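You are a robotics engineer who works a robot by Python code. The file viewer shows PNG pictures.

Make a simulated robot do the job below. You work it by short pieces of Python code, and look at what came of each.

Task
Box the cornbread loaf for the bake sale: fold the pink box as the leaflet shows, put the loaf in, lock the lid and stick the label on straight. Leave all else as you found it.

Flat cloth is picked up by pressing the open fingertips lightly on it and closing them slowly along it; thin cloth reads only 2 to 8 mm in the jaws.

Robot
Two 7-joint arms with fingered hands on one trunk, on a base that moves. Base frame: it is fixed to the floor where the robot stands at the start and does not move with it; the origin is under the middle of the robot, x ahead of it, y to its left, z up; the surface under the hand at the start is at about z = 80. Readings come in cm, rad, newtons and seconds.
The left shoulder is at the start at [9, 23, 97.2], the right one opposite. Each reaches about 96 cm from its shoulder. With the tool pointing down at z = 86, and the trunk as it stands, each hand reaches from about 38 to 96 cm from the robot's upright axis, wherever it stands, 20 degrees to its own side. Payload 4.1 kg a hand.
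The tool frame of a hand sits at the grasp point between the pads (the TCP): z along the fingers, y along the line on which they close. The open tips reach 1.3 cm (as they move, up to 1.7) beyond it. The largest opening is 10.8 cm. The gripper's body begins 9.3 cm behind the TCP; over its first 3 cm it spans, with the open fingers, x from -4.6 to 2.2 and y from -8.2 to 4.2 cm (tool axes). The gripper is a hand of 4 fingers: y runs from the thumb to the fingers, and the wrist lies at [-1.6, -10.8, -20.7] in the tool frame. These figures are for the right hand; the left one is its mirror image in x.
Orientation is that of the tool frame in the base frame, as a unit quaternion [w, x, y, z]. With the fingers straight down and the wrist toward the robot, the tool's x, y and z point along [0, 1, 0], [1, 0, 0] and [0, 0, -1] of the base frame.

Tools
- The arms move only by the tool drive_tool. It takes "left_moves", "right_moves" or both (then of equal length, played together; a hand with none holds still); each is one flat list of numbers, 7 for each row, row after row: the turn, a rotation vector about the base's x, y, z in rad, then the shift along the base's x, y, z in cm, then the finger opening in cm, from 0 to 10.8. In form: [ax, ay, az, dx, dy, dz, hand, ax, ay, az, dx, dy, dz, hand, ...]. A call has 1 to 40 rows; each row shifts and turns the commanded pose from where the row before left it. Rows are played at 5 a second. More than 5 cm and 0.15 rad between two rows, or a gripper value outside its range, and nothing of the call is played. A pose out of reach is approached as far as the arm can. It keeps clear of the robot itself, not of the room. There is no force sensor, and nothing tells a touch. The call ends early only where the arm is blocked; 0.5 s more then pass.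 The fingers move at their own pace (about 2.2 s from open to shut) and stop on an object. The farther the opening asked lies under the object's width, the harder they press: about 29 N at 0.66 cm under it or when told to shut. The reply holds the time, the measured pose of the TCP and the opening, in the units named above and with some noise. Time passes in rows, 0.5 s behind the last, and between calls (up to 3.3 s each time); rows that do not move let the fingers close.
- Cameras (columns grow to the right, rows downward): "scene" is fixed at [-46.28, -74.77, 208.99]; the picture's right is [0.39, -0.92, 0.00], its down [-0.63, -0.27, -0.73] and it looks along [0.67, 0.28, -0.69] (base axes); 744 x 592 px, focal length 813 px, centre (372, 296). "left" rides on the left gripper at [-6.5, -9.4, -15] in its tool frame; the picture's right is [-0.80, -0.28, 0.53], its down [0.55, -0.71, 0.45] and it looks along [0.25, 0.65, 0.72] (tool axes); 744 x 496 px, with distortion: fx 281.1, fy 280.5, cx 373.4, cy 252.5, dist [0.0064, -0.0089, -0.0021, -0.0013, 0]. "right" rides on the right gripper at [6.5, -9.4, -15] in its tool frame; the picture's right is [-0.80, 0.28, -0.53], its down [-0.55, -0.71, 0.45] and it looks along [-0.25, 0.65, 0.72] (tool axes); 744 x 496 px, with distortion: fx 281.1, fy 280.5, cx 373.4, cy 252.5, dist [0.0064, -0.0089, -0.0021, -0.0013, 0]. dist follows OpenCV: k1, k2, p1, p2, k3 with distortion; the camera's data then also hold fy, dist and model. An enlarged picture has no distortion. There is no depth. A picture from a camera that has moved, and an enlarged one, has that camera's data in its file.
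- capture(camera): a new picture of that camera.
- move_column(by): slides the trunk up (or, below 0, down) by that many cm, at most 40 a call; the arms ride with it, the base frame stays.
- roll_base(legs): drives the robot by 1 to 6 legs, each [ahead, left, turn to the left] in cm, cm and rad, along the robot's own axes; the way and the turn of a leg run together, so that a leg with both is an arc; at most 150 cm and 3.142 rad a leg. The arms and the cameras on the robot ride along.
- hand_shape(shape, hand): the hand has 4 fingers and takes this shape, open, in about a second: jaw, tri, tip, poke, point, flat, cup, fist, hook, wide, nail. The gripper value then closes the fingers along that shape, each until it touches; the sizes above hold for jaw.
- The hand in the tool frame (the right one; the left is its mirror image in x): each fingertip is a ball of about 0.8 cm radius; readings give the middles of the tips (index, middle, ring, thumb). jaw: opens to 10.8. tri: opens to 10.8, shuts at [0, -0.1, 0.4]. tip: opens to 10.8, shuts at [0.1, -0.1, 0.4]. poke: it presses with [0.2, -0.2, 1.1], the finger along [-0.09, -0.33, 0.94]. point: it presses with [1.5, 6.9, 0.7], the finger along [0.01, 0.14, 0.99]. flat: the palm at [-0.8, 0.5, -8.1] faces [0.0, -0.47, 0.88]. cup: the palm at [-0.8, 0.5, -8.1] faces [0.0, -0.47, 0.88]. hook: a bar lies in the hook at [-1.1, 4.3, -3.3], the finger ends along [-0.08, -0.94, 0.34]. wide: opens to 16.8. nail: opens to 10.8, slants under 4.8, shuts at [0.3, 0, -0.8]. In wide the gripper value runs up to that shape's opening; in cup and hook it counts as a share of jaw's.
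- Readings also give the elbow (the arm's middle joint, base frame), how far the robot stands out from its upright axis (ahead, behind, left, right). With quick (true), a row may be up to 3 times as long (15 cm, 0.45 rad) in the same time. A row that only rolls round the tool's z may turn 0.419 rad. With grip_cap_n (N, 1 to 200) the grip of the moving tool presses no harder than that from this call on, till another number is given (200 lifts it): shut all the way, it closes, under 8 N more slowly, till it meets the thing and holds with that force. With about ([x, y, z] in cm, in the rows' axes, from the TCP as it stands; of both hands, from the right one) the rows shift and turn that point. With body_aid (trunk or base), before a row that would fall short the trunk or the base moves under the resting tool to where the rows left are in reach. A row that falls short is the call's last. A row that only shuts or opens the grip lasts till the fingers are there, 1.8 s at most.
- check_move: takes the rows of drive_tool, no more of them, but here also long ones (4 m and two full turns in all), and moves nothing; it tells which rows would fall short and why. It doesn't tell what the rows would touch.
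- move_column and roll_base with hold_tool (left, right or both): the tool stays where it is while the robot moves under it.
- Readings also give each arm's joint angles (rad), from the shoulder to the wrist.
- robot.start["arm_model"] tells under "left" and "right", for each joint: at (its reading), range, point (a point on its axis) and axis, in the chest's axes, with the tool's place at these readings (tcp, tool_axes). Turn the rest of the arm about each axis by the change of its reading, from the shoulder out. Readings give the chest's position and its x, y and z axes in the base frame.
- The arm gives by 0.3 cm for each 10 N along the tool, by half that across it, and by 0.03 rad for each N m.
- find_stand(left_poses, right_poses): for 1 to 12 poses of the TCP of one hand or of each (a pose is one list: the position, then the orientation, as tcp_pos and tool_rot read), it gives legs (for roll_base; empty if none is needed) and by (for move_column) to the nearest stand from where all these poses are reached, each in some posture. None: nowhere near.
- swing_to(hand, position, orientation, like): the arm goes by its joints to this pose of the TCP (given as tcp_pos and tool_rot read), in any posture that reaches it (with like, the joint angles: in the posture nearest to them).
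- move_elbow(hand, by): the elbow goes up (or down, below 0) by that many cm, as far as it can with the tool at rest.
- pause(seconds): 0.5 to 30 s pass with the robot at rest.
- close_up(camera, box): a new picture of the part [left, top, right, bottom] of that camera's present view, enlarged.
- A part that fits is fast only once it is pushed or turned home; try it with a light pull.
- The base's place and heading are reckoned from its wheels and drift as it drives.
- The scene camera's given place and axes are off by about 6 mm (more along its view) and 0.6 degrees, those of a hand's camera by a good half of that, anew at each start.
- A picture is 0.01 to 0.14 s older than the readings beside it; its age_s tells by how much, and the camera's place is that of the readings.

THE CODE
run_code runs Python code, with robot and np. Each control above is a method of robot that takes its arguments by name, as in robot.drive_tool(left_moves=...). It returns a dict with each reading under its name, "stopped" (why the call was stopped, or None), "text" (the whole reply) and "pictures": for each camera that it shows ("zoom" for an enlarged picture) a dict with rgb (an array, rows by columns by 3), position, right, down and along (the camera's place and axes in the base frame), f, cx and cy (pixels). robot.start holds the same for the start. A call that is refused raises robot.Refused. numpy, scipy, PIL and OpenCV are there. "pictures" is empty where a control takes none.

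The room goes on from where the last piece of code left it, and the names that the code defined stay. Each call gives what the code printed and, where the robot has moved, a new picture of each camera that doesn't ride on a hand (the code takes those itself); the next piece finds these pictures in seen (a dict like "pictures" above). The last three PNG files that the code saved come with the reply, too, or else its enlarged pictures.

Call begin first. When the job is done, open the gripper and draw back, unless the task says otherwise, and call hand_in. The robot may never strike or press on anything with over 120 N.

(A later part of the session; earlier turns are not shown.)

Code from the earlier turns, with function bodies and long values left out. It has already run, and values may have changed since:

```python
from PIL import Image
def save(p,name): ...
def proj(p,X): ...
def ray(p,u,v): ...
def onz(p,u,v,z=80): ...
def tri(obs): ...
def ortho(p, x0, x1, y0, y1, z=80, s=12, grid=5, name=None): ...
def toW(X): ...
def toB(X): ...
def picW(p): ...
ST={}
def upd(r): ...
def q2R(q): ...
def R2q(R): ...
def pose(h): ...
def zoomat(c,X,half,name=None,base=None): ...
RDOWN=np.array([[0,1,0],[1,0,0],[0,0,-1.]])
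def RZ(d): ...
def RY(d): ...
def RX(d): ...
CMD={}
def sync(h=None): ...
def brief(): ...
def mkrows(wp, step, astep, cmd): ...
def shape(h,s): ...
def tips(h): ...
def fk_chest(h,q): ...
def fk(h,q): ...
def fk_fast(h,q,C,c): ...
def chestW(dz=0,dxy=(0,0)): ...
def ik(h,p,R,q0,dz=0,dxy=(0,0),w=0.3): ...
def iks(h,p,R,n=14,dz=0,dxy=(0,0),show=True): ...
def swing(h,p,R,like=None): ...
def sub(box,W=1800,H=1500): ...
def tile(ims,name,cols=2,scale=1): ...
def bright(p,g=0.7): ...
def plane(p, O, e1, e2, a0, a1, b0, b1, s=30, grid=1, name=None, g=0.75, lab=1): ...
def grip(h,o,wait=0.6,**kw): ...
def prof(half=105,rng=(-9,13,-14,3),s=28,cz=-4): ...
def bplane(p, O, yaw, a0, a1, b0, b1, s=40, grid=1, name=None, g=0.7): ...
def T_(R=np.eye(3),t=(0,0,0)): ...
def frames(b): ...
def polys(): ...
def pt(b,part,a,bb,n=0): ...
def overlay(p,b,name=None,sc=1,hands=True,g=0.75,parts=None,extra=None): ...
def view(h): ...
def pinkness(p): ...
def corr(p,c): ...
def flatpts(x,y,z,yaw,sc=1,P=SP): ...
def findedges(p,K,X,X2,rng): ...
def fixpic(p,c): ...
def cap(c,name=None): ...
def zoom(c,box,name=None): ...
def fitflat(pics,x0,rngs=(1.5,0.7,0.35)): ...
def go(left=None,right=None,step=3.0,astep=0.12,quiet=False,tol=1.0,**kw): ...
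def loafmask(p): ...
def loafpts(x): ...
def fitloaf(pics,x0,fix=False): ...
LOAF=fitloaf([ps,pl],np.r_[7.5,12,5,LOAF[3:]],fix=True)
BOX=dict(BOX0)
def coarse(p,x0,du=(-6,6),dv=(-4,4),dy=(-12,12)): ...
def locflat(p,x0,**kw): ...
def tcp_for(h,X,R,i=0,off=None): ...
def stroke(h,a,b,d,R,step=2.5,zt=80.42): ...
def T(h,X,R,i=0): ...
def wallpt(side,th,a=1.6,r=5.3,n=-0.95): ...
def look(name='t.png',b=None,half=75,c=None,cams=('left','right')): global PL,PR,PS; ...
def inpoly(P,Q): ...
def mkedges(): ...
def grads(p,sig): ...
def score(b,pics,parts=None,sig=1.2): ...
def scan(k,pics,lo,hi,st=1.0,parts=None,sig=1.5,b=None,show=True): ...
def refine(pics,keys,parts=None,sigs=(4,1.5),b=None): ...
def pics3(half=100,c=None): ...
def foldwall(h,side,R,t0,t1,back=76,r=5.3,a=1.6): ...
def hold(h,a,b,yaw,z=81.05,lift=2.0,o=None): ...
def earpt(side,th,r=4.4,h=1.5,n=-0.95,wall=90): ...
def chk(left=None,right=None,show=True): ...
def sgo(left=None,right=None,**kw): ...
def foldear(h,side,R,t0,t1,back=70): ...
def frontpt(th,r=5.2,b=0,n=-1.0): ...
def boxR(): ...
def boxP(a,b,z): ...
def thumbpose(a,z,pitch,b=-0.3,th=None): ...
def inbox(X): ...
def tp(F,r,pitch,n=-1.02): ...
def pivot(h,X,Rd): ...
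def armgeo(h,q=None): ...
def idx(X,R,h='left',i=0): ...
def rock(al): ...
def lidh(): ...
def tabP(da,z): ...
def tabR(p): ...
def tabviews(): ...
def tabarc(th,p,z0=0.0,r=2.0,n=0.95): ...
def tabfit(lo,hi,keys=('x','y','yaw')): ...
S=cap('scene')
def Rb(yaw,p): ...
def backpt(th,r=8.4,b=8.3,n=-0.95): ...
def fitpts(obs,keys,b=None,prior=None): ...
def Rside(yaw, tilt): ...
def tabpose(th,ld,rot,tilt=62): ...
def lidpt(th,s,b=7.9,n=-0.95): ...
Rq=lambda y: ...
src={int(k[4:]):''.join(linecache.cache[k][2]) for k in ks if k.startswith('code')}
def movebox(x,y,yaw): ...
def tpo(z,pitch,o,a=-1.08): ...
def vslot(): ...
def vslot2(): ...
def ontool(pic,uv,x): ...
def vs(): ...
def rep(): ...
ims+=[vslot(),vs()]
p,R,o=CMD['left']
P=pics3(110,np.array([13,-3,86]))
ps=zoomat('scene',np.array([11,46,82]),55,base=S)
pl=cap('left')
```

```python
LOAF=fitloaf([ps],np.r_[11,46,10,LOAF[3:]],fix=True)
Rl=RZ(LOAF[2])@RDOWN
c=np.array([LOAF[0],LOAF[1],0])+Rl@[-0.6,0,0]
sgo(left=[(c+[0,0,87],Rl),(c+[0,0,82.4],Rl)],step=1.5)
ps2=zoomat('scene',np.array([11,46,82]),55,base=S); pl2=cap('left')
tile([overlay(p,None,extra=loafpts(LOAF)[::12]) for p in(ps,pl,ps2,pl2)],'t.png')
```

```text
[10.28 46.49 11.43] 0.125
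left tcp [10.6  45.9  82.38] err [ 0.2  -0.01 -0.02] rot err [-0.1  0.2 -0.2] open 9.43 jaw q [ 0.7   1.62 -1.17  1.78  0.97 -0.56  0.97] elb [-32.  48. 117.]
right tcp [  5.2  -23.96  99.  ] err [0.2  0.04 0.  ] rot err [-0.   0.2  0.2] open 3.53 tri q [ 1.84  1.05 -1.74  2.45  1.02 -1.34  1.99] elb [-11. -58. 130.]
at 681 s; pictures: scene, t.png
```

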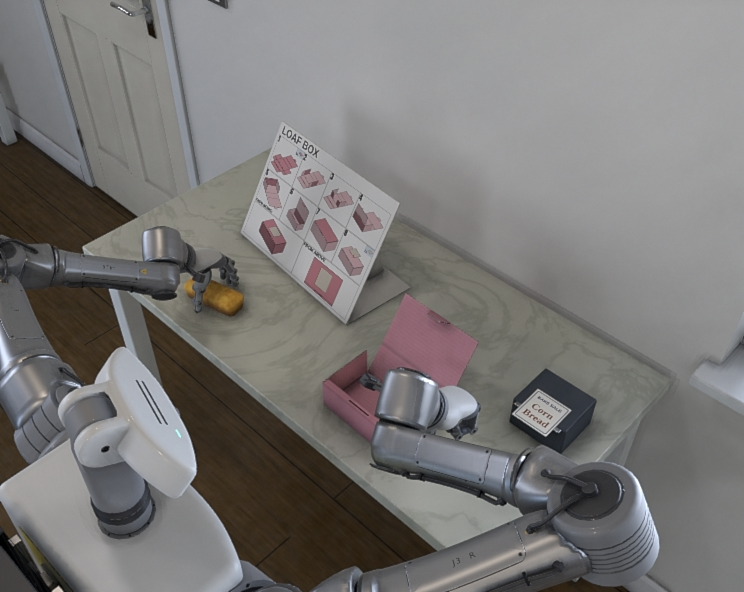

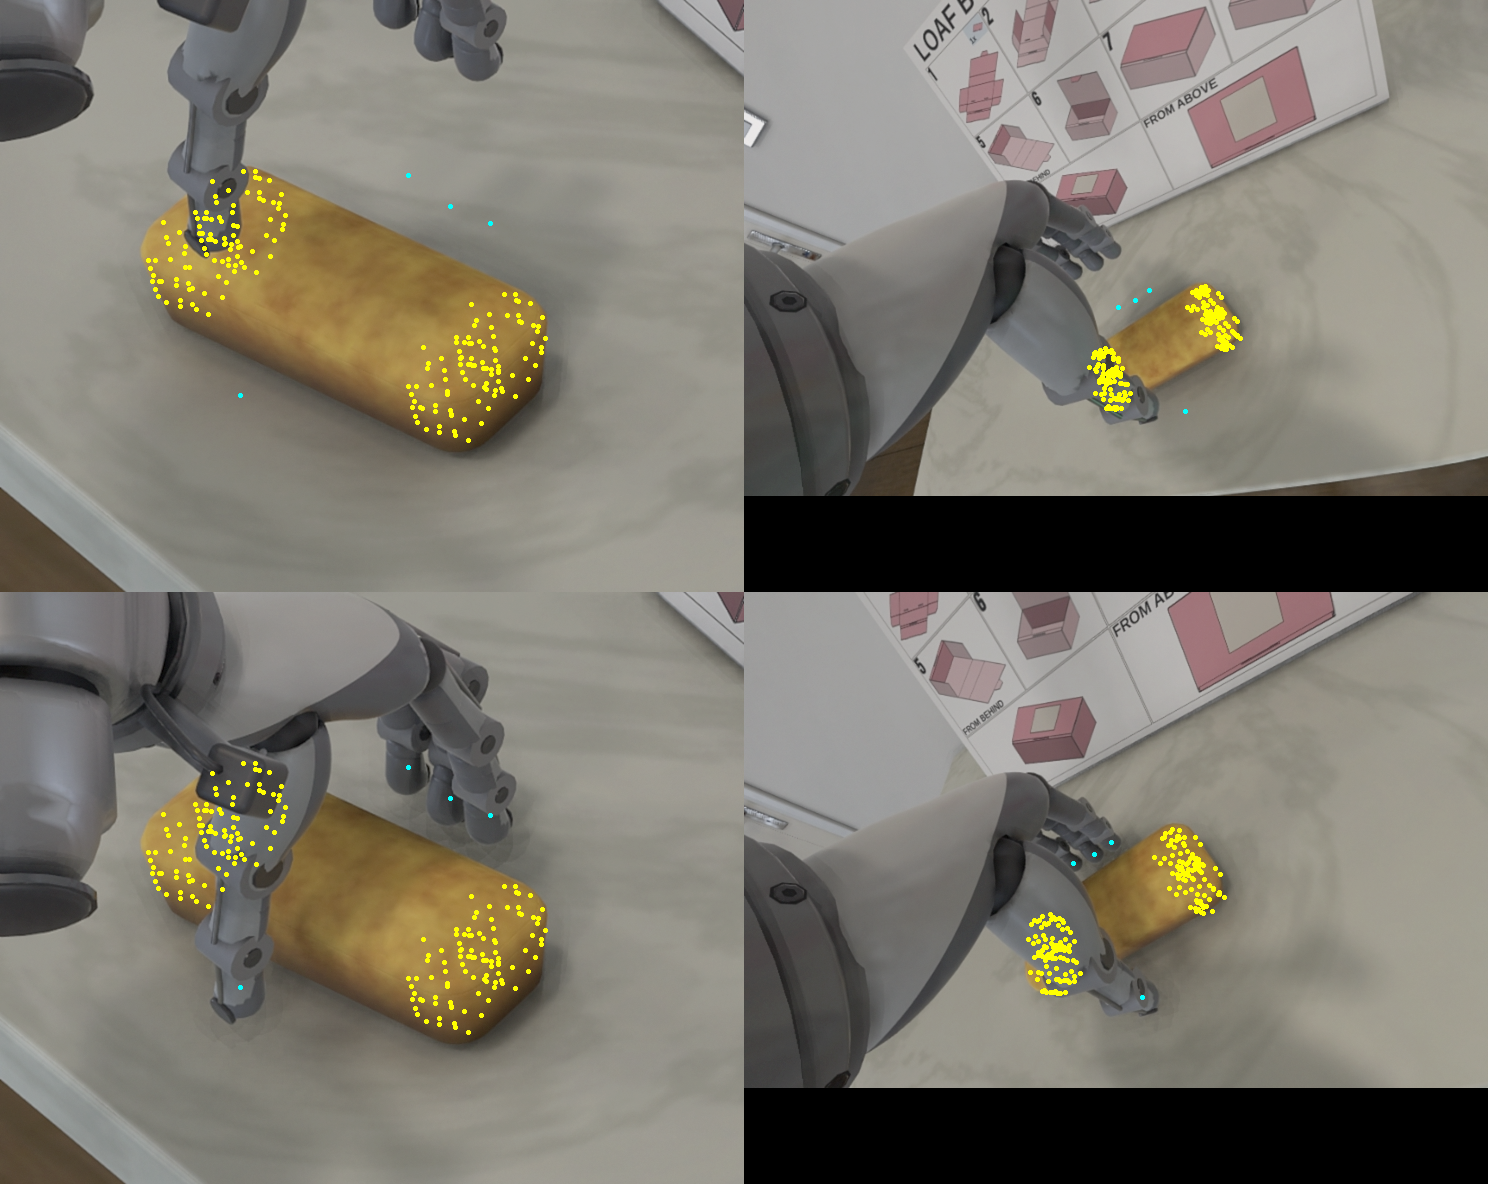

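```python
sgo(left=[(c+[-0.1,0,82.2],Rl)],quiet=True)
grip('left',3.0,wait=1.5,grip_cap_n=8)
p,R,o=CMD['left']
sgo(left=[(p+[0,0,2],R),(p+[0,0,11.5],R)],step=1.5,quiet=True); print(ST['left_opening'])
pl=cap('left')
Rd=boxR()@RDOWN
D0=boxP(7.4,-0.6,0)
sgo(left=[(np.array([11,24,94.]),RZ(4)@RDOWN),(D0+[0,0,13],Rd)],step=2.5)
print({k:v.round(0).tolist() for k,v in armgeo('left').items()})
P=pics3(110,np.array([13,-3,88]))
tile([overlay(p,BOX) for p in P]+[pl],'t.png')
```

```text
left open 4.84 [[-1.0, 3.08, 0.42], [0.85, 3.19, 0.41], [2.81, 3.16, -0.02], [0.35, -3.27, 0.28]]
4.83
left tcp [13.89 -3.21 93.41] err [0.22 0.1  0.26] rot err [0.2 0.  0.1] open 4.75 jaw q [ 1.22  0.89 -1.19  2.15  0.8  -1.51  1.48] elb [ -9.  31. 110.]
right tcp [  5.12 -24.29  99.01] err [ 0.12 -0.29  0.01] rot err [0.1 0.1 0.1] open 3.53 tri q [ 1.83  1.05 -1.74  2.45  1.01 -1.34  1.99] elb [-11. -57. 130.]
{'wrist': [3.0, -1.0, 114.0], 'fore': [-2.0, -2.0, 110.0], 'cap': [-6.0, -2.0, 108.0], 'top': [6.0, -1.0, 117.0], 'j5': [-4.0, 21.0, 110.0], 'elbow': [-8.0, 31.0, 110.0]}
at 692 s; pictures: scene, t.png
```

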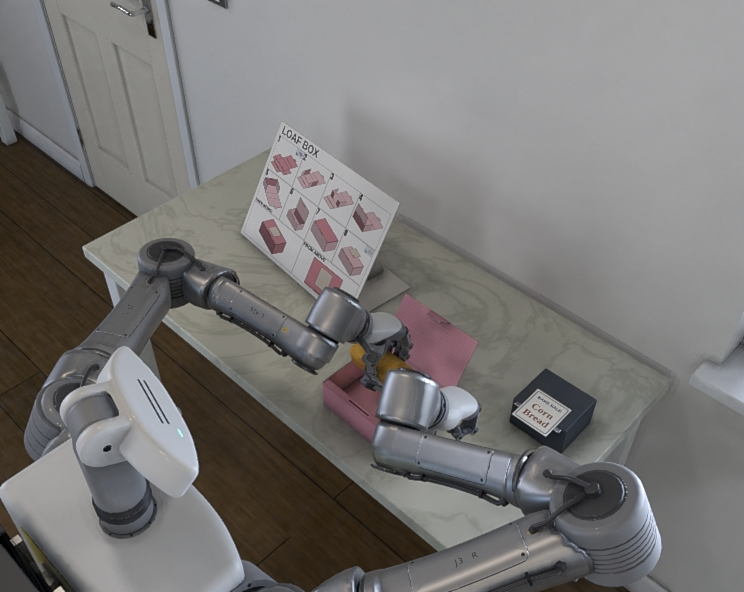

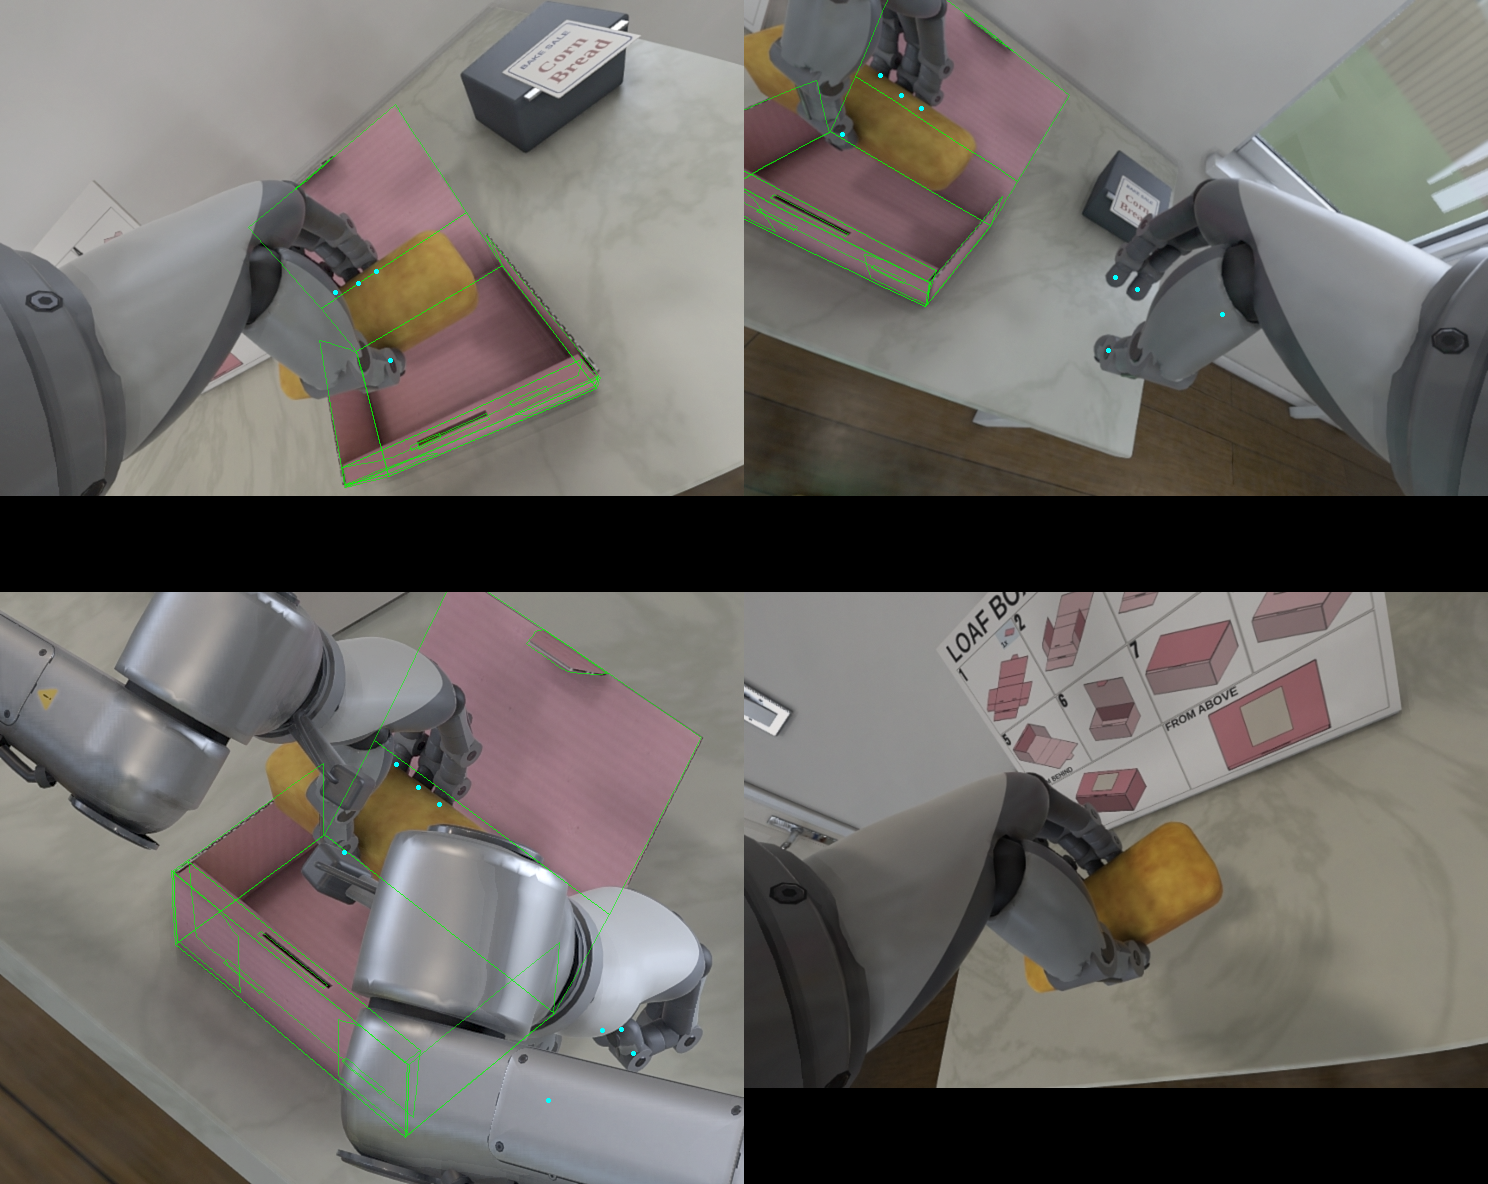

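```python
sgo(left=[(D0+[0,0,7],Rd),(D0+[0,0,3.3],Rd)],step=1.2)
P=pics3(90,np.array([13,-3,85]))
tile([overlay(p,None,hands=False) for p in P]+[overlay(zoomat('right',boxP(4,0,5),130),None,hands=False)],'t.png')
```

```text
left tcp [13.42 -3.24 83.36] err [-0.25  0.07 -0.09] rot err [0.2 0.1 0.1] open 4.75 jaw q [ 1.08  0.83 -1.3   2.08  0.58 -1.41  1.51] elb [-10.  31. 104.]
right tcp [  5.11 -24.28  99.03] err [ 0.11 -0.28  0.03] rot err [0.1 0.1 0.1] open 3.53 tri q [ 1.83  1.05 -1.74  2.45  1.01 -1.34  2.  ] elb [-11. -57. 130.]
at 695 s; pictures: scene, t.png
```

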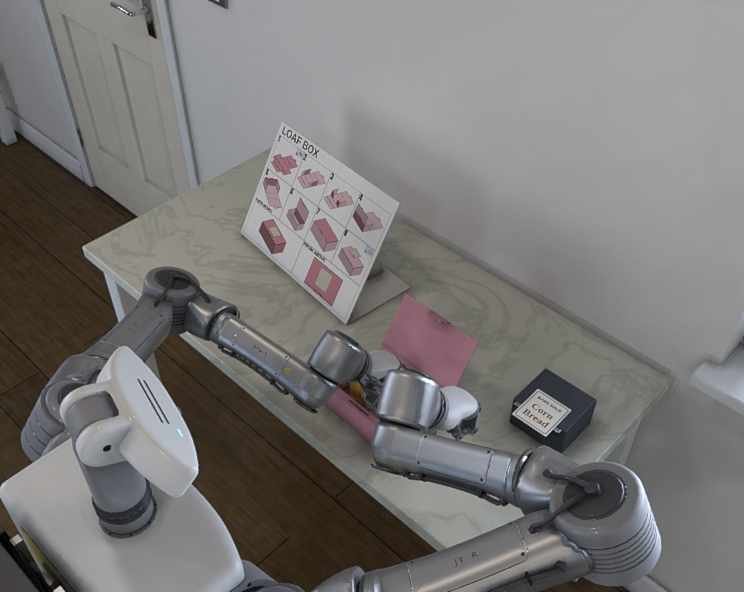

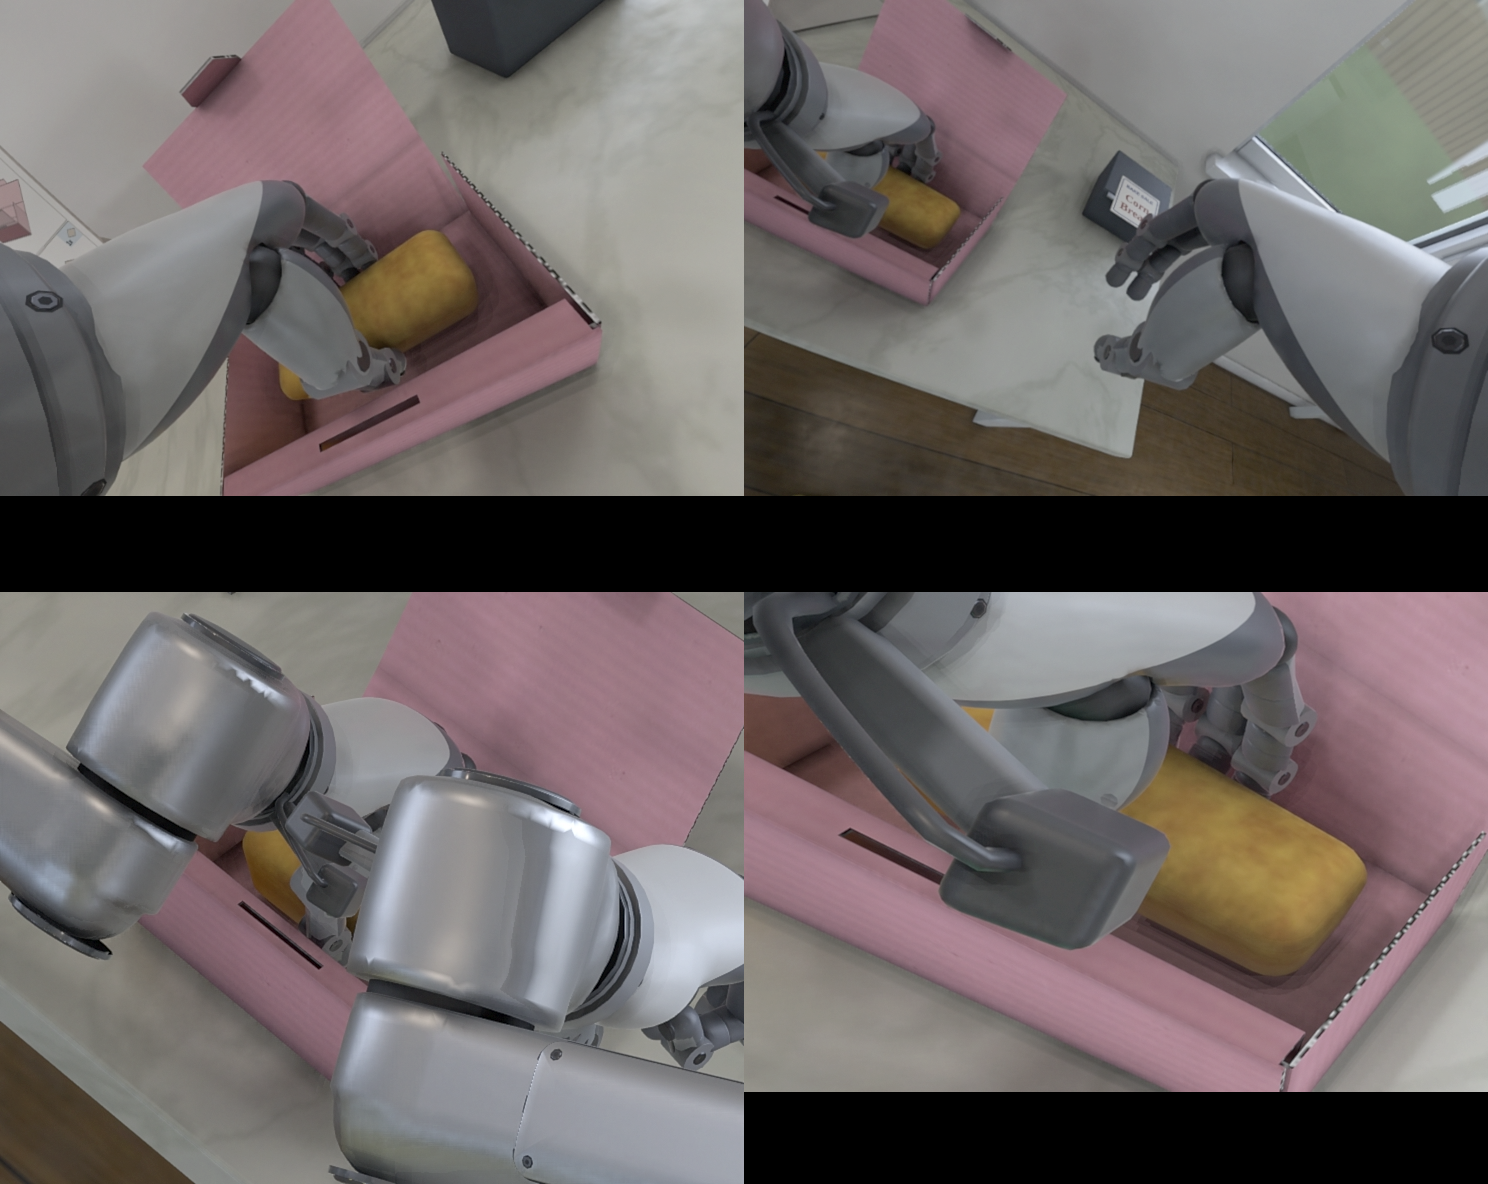

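```python
sgo(left=[(D0+[0.1,0,2.25],Rd)],step=0.35)
grip('left',6.2,wait=1.0)
p,R,o=CMD['left']
sgo(left=[(p+[0,0,1.5],R)],step=0.5,quiet=True)
sgo(left=[(p+[0,0,9],R),(p+[-2,6,15],RZ(-25)@RDOWN),(np.array([12,17,98.]),RZ(-70)@RDOWN)],step=2.5,quiet=True)
P=pics3(110,np.array([13,-3,86]))
refine(P,['x','y','yaw'],parts=['floor','L','R','F','rim','inn'],sigs=(2,1.2)); refine(P,['B','lid','tab'],sigs=(2,1.2))
tile([overlay(p,BOX) for p in P]+[overlay(zoomat('left',boxP(5,0,3),130),None,hands=False)],'t.png')
brief()
```

```text
left tcp [13.74 -3.29 82.46] err [-0.03  0.02  0.06] rot err [0.2 0.  0.1] open 4.75 jaw q [ 1.06  0.82 -1.31  2.05  0.56 -1.39  1.5 ] elb [-10.  30. 104.]
right tcp [  5.09 -24.28  99.03] err [ 0.09 -0.28  0.03] rot err [0.1 0.1 0.1] open 3.53 tri q [ 1.83  1.05 -1.74  2.45  1.01 -1.34  1.99] elb [-11. -57. 130.]
left open 6.15 [[-0.8, 3.92, 0.47], [1.0, 3.79, 0.53], [2.83, 3.85, -0.01], [0.36, -3.91, 0.35]]
{'x': 6.41, 'y': -2.61, 'yaw': -1.49}
{'B': 50.33, 'lid': 7.27, 'tab': 95.15}
left tcp [11.89 16.9  98.04] err [-0.11 -0.1   0.04] rot err [-0.1  0.1  0.2] open 6.11 jaw q [ 1.12  1.38 -0.92  1.87  1.98 -1.08 -0.54] elb [-22.  43. 118.]
right tcp [  5.14 -24.06  99.08] err [ 0.14 -0.06  0.08] rot err [0.1 0.1 0.1] open 3.53 tri q [ 1.83  1.05 -1.74  2.45  1.01 -1.34  2.  ] elb [-11. -58. 130.]
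at 703 s; pictures: scene, t.png
```

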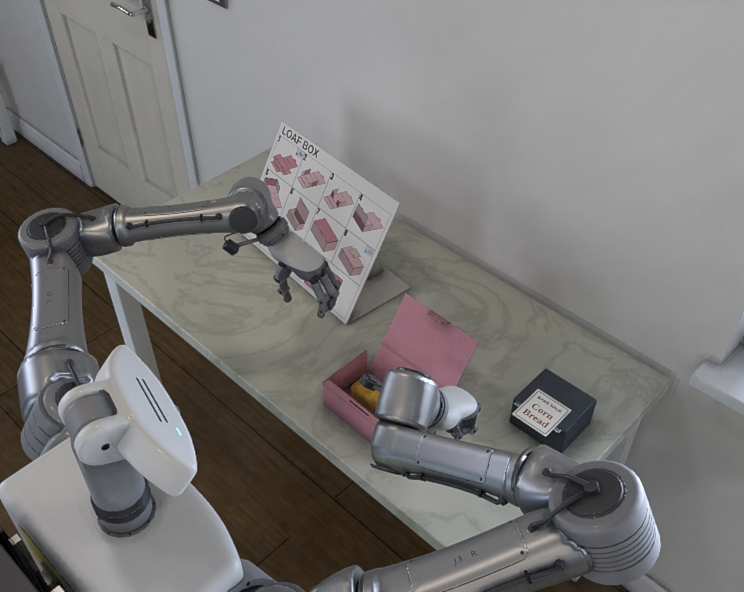

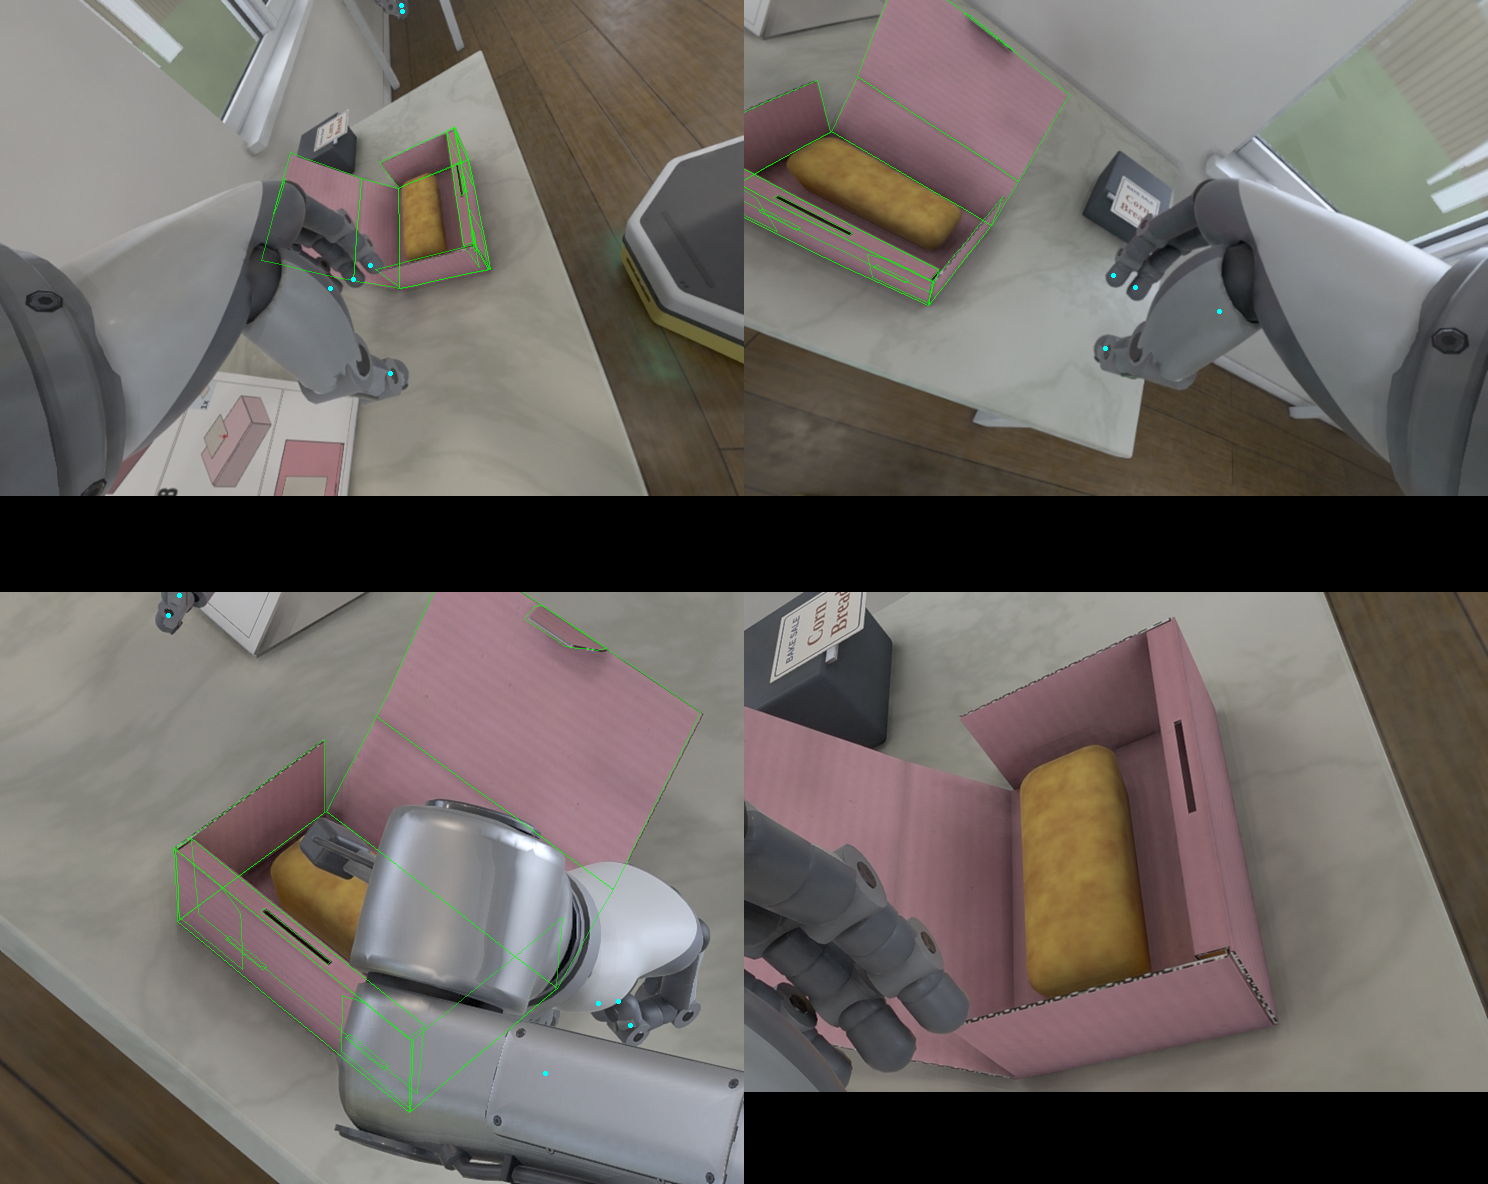

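```python
shape('left','poke'); print(ST['left_fingertips'],CMD['left'][2])
Rk=boxR()@RZ(-60)@RDOWN
def edgept(B,ld,b=4.5,dz=-1.5):
    b_=dict(BOX); b_.update(B=B,lid=ld); return pt(b_,'lid',12,b)+boxR()@[1.0,0,dz]
def facept(B,ld,s=10.3,b=3.0,n=-0.95):
    b_=dict(BOX); b_.update(B=B,lid=ld); return pt(b_,'lid',s,b,n)
E0=edgept(BOX['B'],BOX['lid'])
path=[idx(E0+[1,3,6],Rk),idx(E0+[1.2,0,4],Rk),idx(E0+[1.2,0,0],Rk),idx(edgept(62,13),Rk),idx(edgept(72,19),Rk),idx(facept(82,25,b=4.5),Rk),idx(facept(90,32,b=4.5),Rk),idx(facept(90,60,b=4),Rk),idx(facept(90,90,b=4),Rk)]
q=np.array(ST['left_joint angles'])
for p,R in path:
    q,e,mg,pts=ik('left',p,R,q,w=0.05); g_=armgeo('left',q)
    print(q.round(2),round(e,2),round(mg,2),{k:v.round(0).tolist() for k,v in g_.items() if k in('wrist','cap','elbow')})
print(chk(left=path))
Rv=boxR()@RZ(90)@RDOWN; V0=boxP(7.0,-17.5,4.5)
o=iks('right',V0,Rv,n=10)
print(chk(right=[(np.array([11,-24,97.]),RZ(40)@RDOWN),(V0+[0,-2,8],Rv),(V0,Rv)]))
```

```text
left poke 0.0 [[-0.2, 0.51, 0.5], [1.0, -0.42, -4.57], [2.73, -0.7, -5.76], [-0.67, 0.0, -4.3]]
[[-0.2, 0.51, 0.5], [1.0, -0.42, -4.57], [2.73, -0.7, -5.76], [-0.67, 0.0, -4.3]] 10.8
[ 1.4   0.74 -0.93  1.06  1.71 -1.26 -0.52] 0.0 0.75 {'wrist': [28.0, 15.0, 121.0], 'cap': [22.0, 7.0, 124.0], 'elbow': [-5.0, 25.0, 115.0]}
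[ 1.39  0.69 -0.93  1.07  1.67 -1.22 -0.48] 0.0 0.79 {'wrist': [28.0, 12.0, 119.0], 'cap': [22.0, 4.0, 122.0], 'elbow': [-4.0, 23.0, 114.0]}
[ 1.32  0.67 -0.92  1.08  1.63 -1.18 -0.49] 0.0 0.82 {'wrist': [28.0, 12.0, 115.0], 'cap': [22.0, 4.0, 118.0], 'elbow': [-4.0, 23.0, 112.0]}
[ 1.3   0.85 -0.98  1.44  1.65 -1.13 -0.28] 0.0 0.88 {'wrist': [22.0, 12.0, 117.0], 'cap': [15.0, 5.0, 119.0], 'elbow': [-7.0, 29.0, 113.0]}
[ 1.28  0.96 -1.01  1.65  1.64 -1.08 -0.16] 0.0 0.86 {'wrist': [18.0, 12.0, 118.0], 'cap': [10.0, 6.0, 119.0], 'elbow': [-9.0, 33.0, 114.0]}
[ 1.26  1.05 -1.03  1.83  1.61 -1.04 -0.05] 0.0 0.68 {'wrist': [14.0, 12.0, 118.0], 'cap': [5.0, 7.0, 119.0], 'elbow': [-11.0, 35.0, 115.0]}
[ 1.22  1.11 -1.03  1.97  1.57 -1.01  0.03] 0.0 0.54 {'wrist': [10.0, 13.0, 117.0], 'cap': [1.0, 8.0, 117.0], 'elbow': [-13.0, 37.0, 115.0]}
[ 1.12  1.14 -1.02  2.11  1.45 -0.97  0.13] 0.0 0.4 {'wrist': [7.0, 12.0, 114.0], 'cap': [-3.0, 8.0, 113.0], 'elbow': [-15.0, 39.0, 112.0]}
[ 0.98  1.11 -1.    2.15  1.31 -0.96  0.15] 0.0 0.36 {'wrist': [5.0, 12.0, 109.0], 'cap': [-5.0, 8.0, 108.0], 'elbow': [-16.0, 39.0, 108.0]}
['every row is in reach']
True
right [ 1.32  0.85 -1.5   1.39 -0.97  0.84  2.08] margin 0.92 elbow [ -7. -56. 112.] wrist [ 14. -31. 105.]
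right [ 1.09  0.81 -1.04  1.77  1.63 -1.05 -0.5 ] margin 0.74 elbow [ -9. -57. 106.] wrist [ 14. -31. 105.]
right [ 2.02  0.5  -2.5   1.44 -2.63 -0.62 -1.85] margin 0.06 elbow [ -5. -37. 132.] wrist [ 14. -31. 105.]
['every row is in reach']
True
at 705 s; pictures: scene
```

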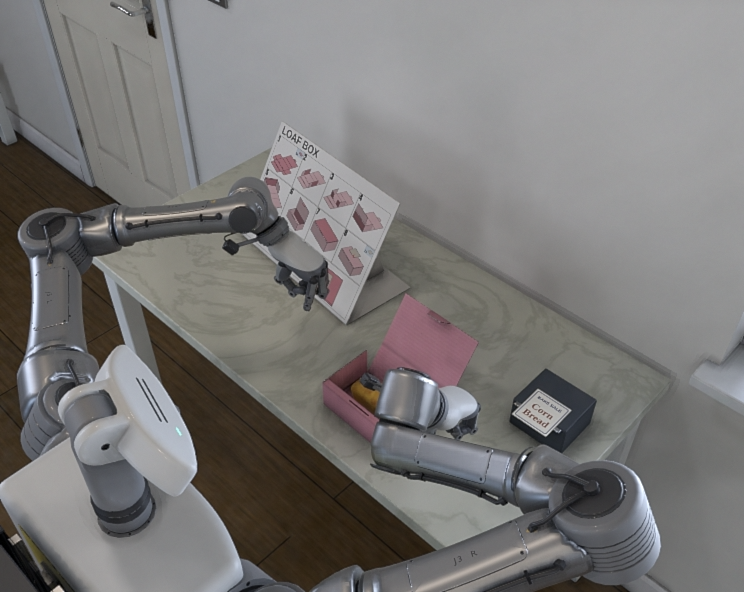

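```python
sgo(right=[(np.array([11,-24,97.]),RZ(40)@RDOWN,1.0),(V0+[0,-2,8],Rv),(V0,Rv)],step=2.5,quiet=True)
print(ST['left_fingertips'])
path=[idx(E0+[-6,8,8],Rk),idx(E0+[1.2,0,5],Rk),idx(E0+[1.2,0,0],Rk)]
sgo(left=path,step=2.5)
print(inbox(tips('left')).round(2).tolist())
P=pics3(110,np.array([17,-3,88]))
tile([overlay(p,BOX) for p in P]+[overlay(zoomat('right',boxP(0.5,0,7.5),60),BOX,hands=False)],'t.png')
```

```text
[[-0.27, -0.03, 0.29], [0.99, -0.34, -4.97], [2.73, -0.86, -5.92], [-0.65, -0.31, -4.37]]
left tcp [32.01  1.71 94.49] err [-0.17  0.35  0.15] rot err [ 0.2  0.1 -0. ] open 0.0 poke q [ 1.37  0.71 -1.04  1.1   1.72 -1.11 -0.49] elb [ -4.  24. 114.]
right tcp [ 12.92 -20.48  84.86] err [-0.03 -0.19  0.21] rot err [ 0.2  0.3 -0.1] open 1.15 tri q [ 1.51  0.89 -1.62  1.77  2.01 -0.64 -0.63] elb [ -7. -56. 120.]
[[25.23, 4.88, 14.05], [26.17, 5.76, 19.31], [27.42, 7.07, 20.26], [24.76, 4.91, 18.71]]
at 713 s; pictures: scene, t.png
```

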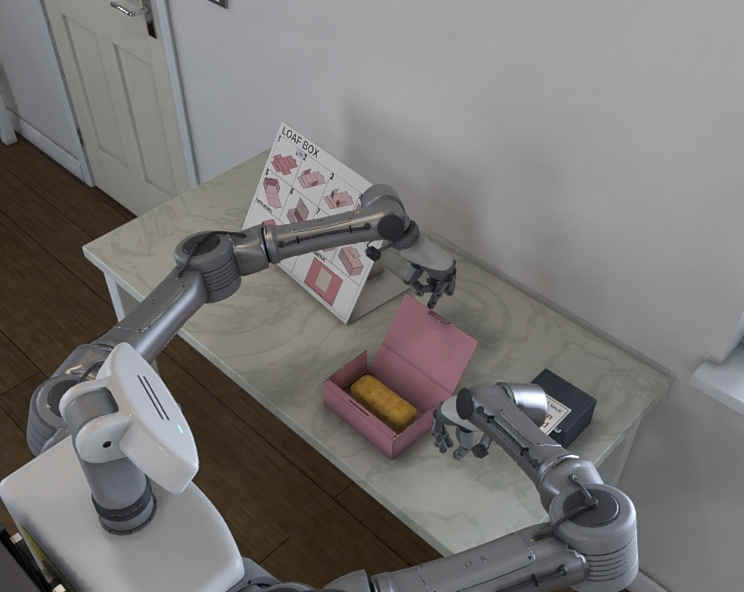

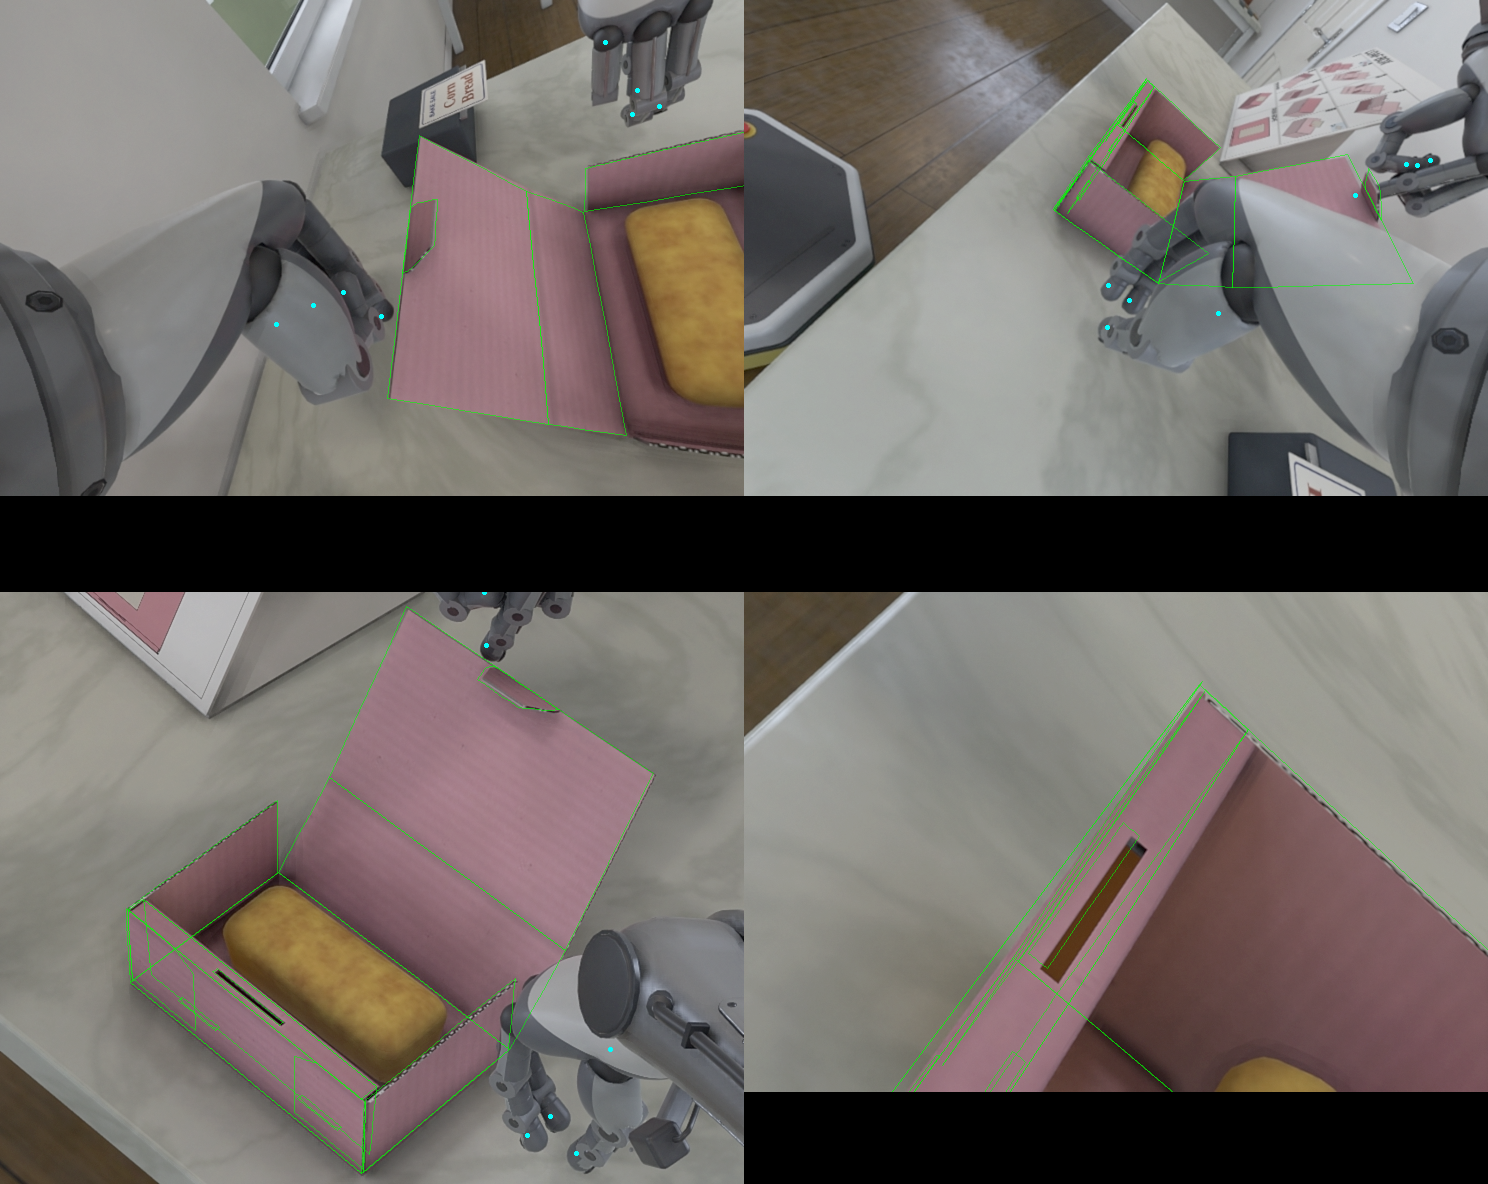

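```python
path=[idx(edgept(BOX['B'],BOX['lid'],dz=-1.7),Rk),idx(edgept(56,10,dz=-1.7),Rk),idx(edgept(62,13,dz=-1.7),Rk),idx(edgept(72,19,dz=-1.7),Rk),idx(facept(80,24,b=4.0),Rk),idx(facept(87,30,b=3.5),Rk),idx(facept(90,42,b=3.0),Rk)]
sgo(left=path,step=1.0)
P=pics3(100,np.array([11,-3,88]))
b9=dict(BOX); b9.update(B=90,lid=42)
refine(P,['x','y','yaw'],b=b9,parts=['floor','L','R','F','rim'],sigs=(3,1.2)); refine(P,['B','lid','tab'],b=b9,sigs=(3,1.2))
tile([overlay(p,b9) for p in P],'t.png')
```

```text
left tcp [12.89  0.33 95.5 ] err [-0.06  0.   -0.08] rot err [ 0.2  0.2 -0. ] open 0.0 poke q [ 1.18  1.09 -1.05  2.03  1.48 -0.98  0.11] elb [-13.  37. 114.]
right tcp [ 12.92 -20.46  84.85] err [-0.03 -0.17  0.2 ] rot err [ 0.2  0.3 -0.1] open 1.15 tri q [ 1.5   0.89 -1.62  1.77  2.   -0.64 -0.63] elb [ -7. -56. 119.]
{'x': 5.87, 'y': -3.72, 'yaw': 8.12}
{'B': 88.65, 'lid': 37.51, 'tab': 96.24}
at 719 s; pictures: scene, t.png
```

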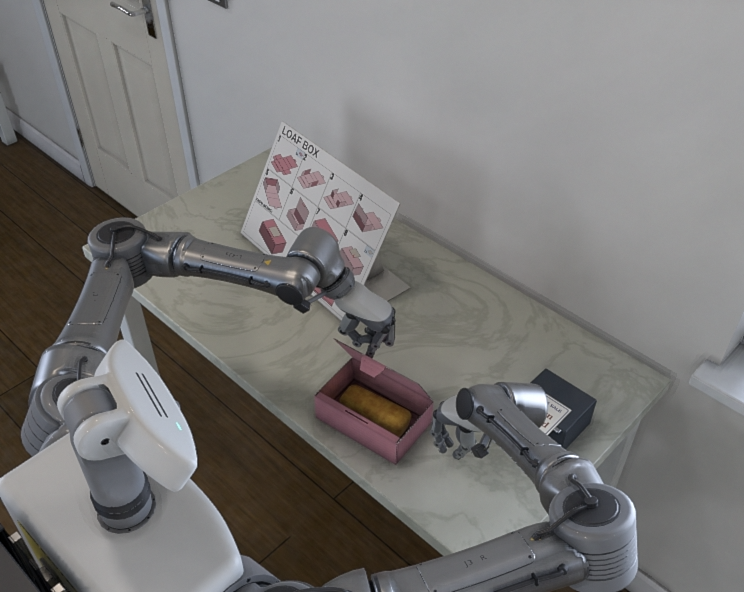

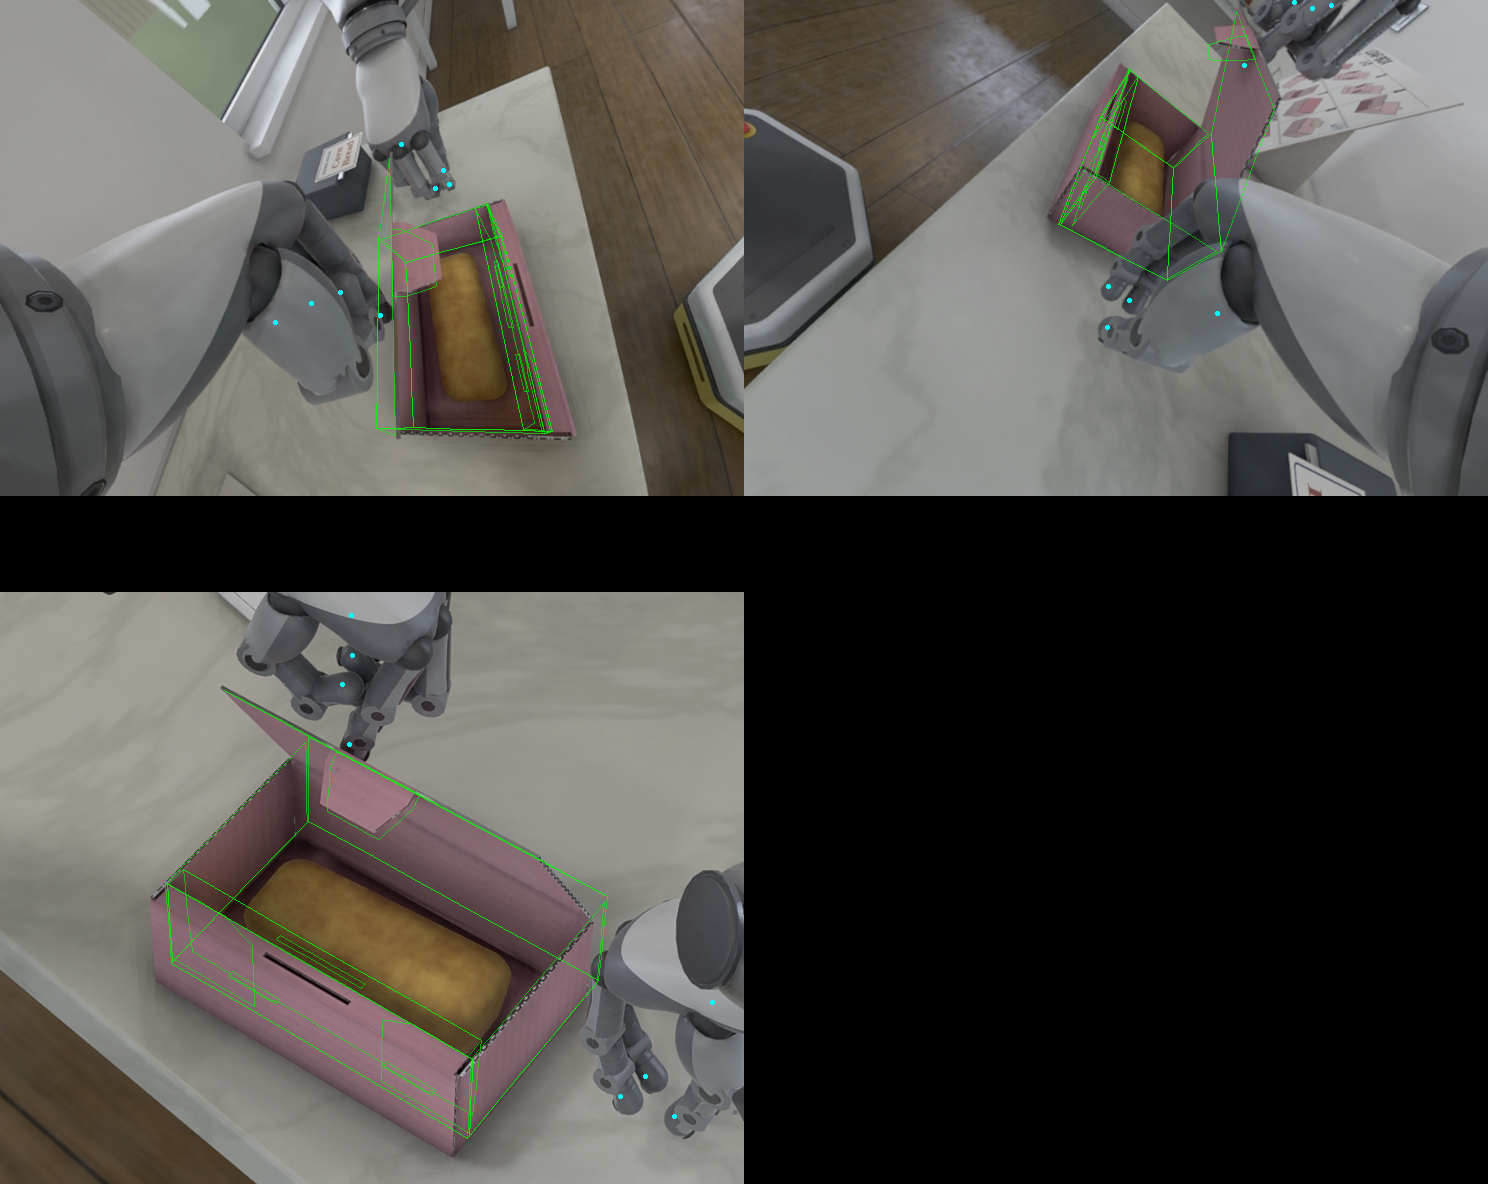

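```python
obs=[(P[2],'floor',0,9.62,(155,388)),(P[2],'F',-6.7,9.62,(151,305)),(P[2],'floor',0,-9.62,(453,565)),(P[2],'F',-6.7,-9.62,(455,484)),(P[2],'lid',12,9.62,(222,95)),(P[2],'lid',12,-9.62,(540,264)),(P[2],'lid',0,-9.62,(590,326)),(P[2],'tab',2.9,1.6,(320,211)),(P[2],'tab',2.9,-1.6,(374,241)),
 (P[0],'F',-6.7,9.62,(575,434)),(P[0],'F',-6.7,-9.62,(505,200)),(P[1],'floor',0,-9.62,(304,215))]
b9=fitpts(obs,['x','y','yaw','B','lid','tab'],b=b9)
refine(P,['x','y','yaw','B','lid','tab'],b=b9,sigs=(2,1.2))
tile([overlay(p,b9) for p in P],'t.png')
Tf=np.linalg.inv(frames(b9)['lid']); print((Tf@np.r_[tips('left')[0],1])[:3].round(2))
```

```text
{'x': 4.45, 'y': -3.92, 'yaw': 8.28, 'B': 90.33, 'lid': 28.69, 'tab': 98.97} res [-0.06  0.04 -0.15  0.17 -0.06 -0.01  0.    0.06 -0.16 -0.15 -0.15 -0.13
  0.   -0.11  0.02  0.07 -0.05  0.   -0.29  0.05 -0.23 -0.22 -0.39  0.13]
{'x': 4.54, 'y': -3.88, 'yaw': 8.19, 'B': 92.0, 'lid': 26.86, 'tab': 100.59}
[ 8.93  2.98 -0.87]
at 719 s; pictures: t.png
```

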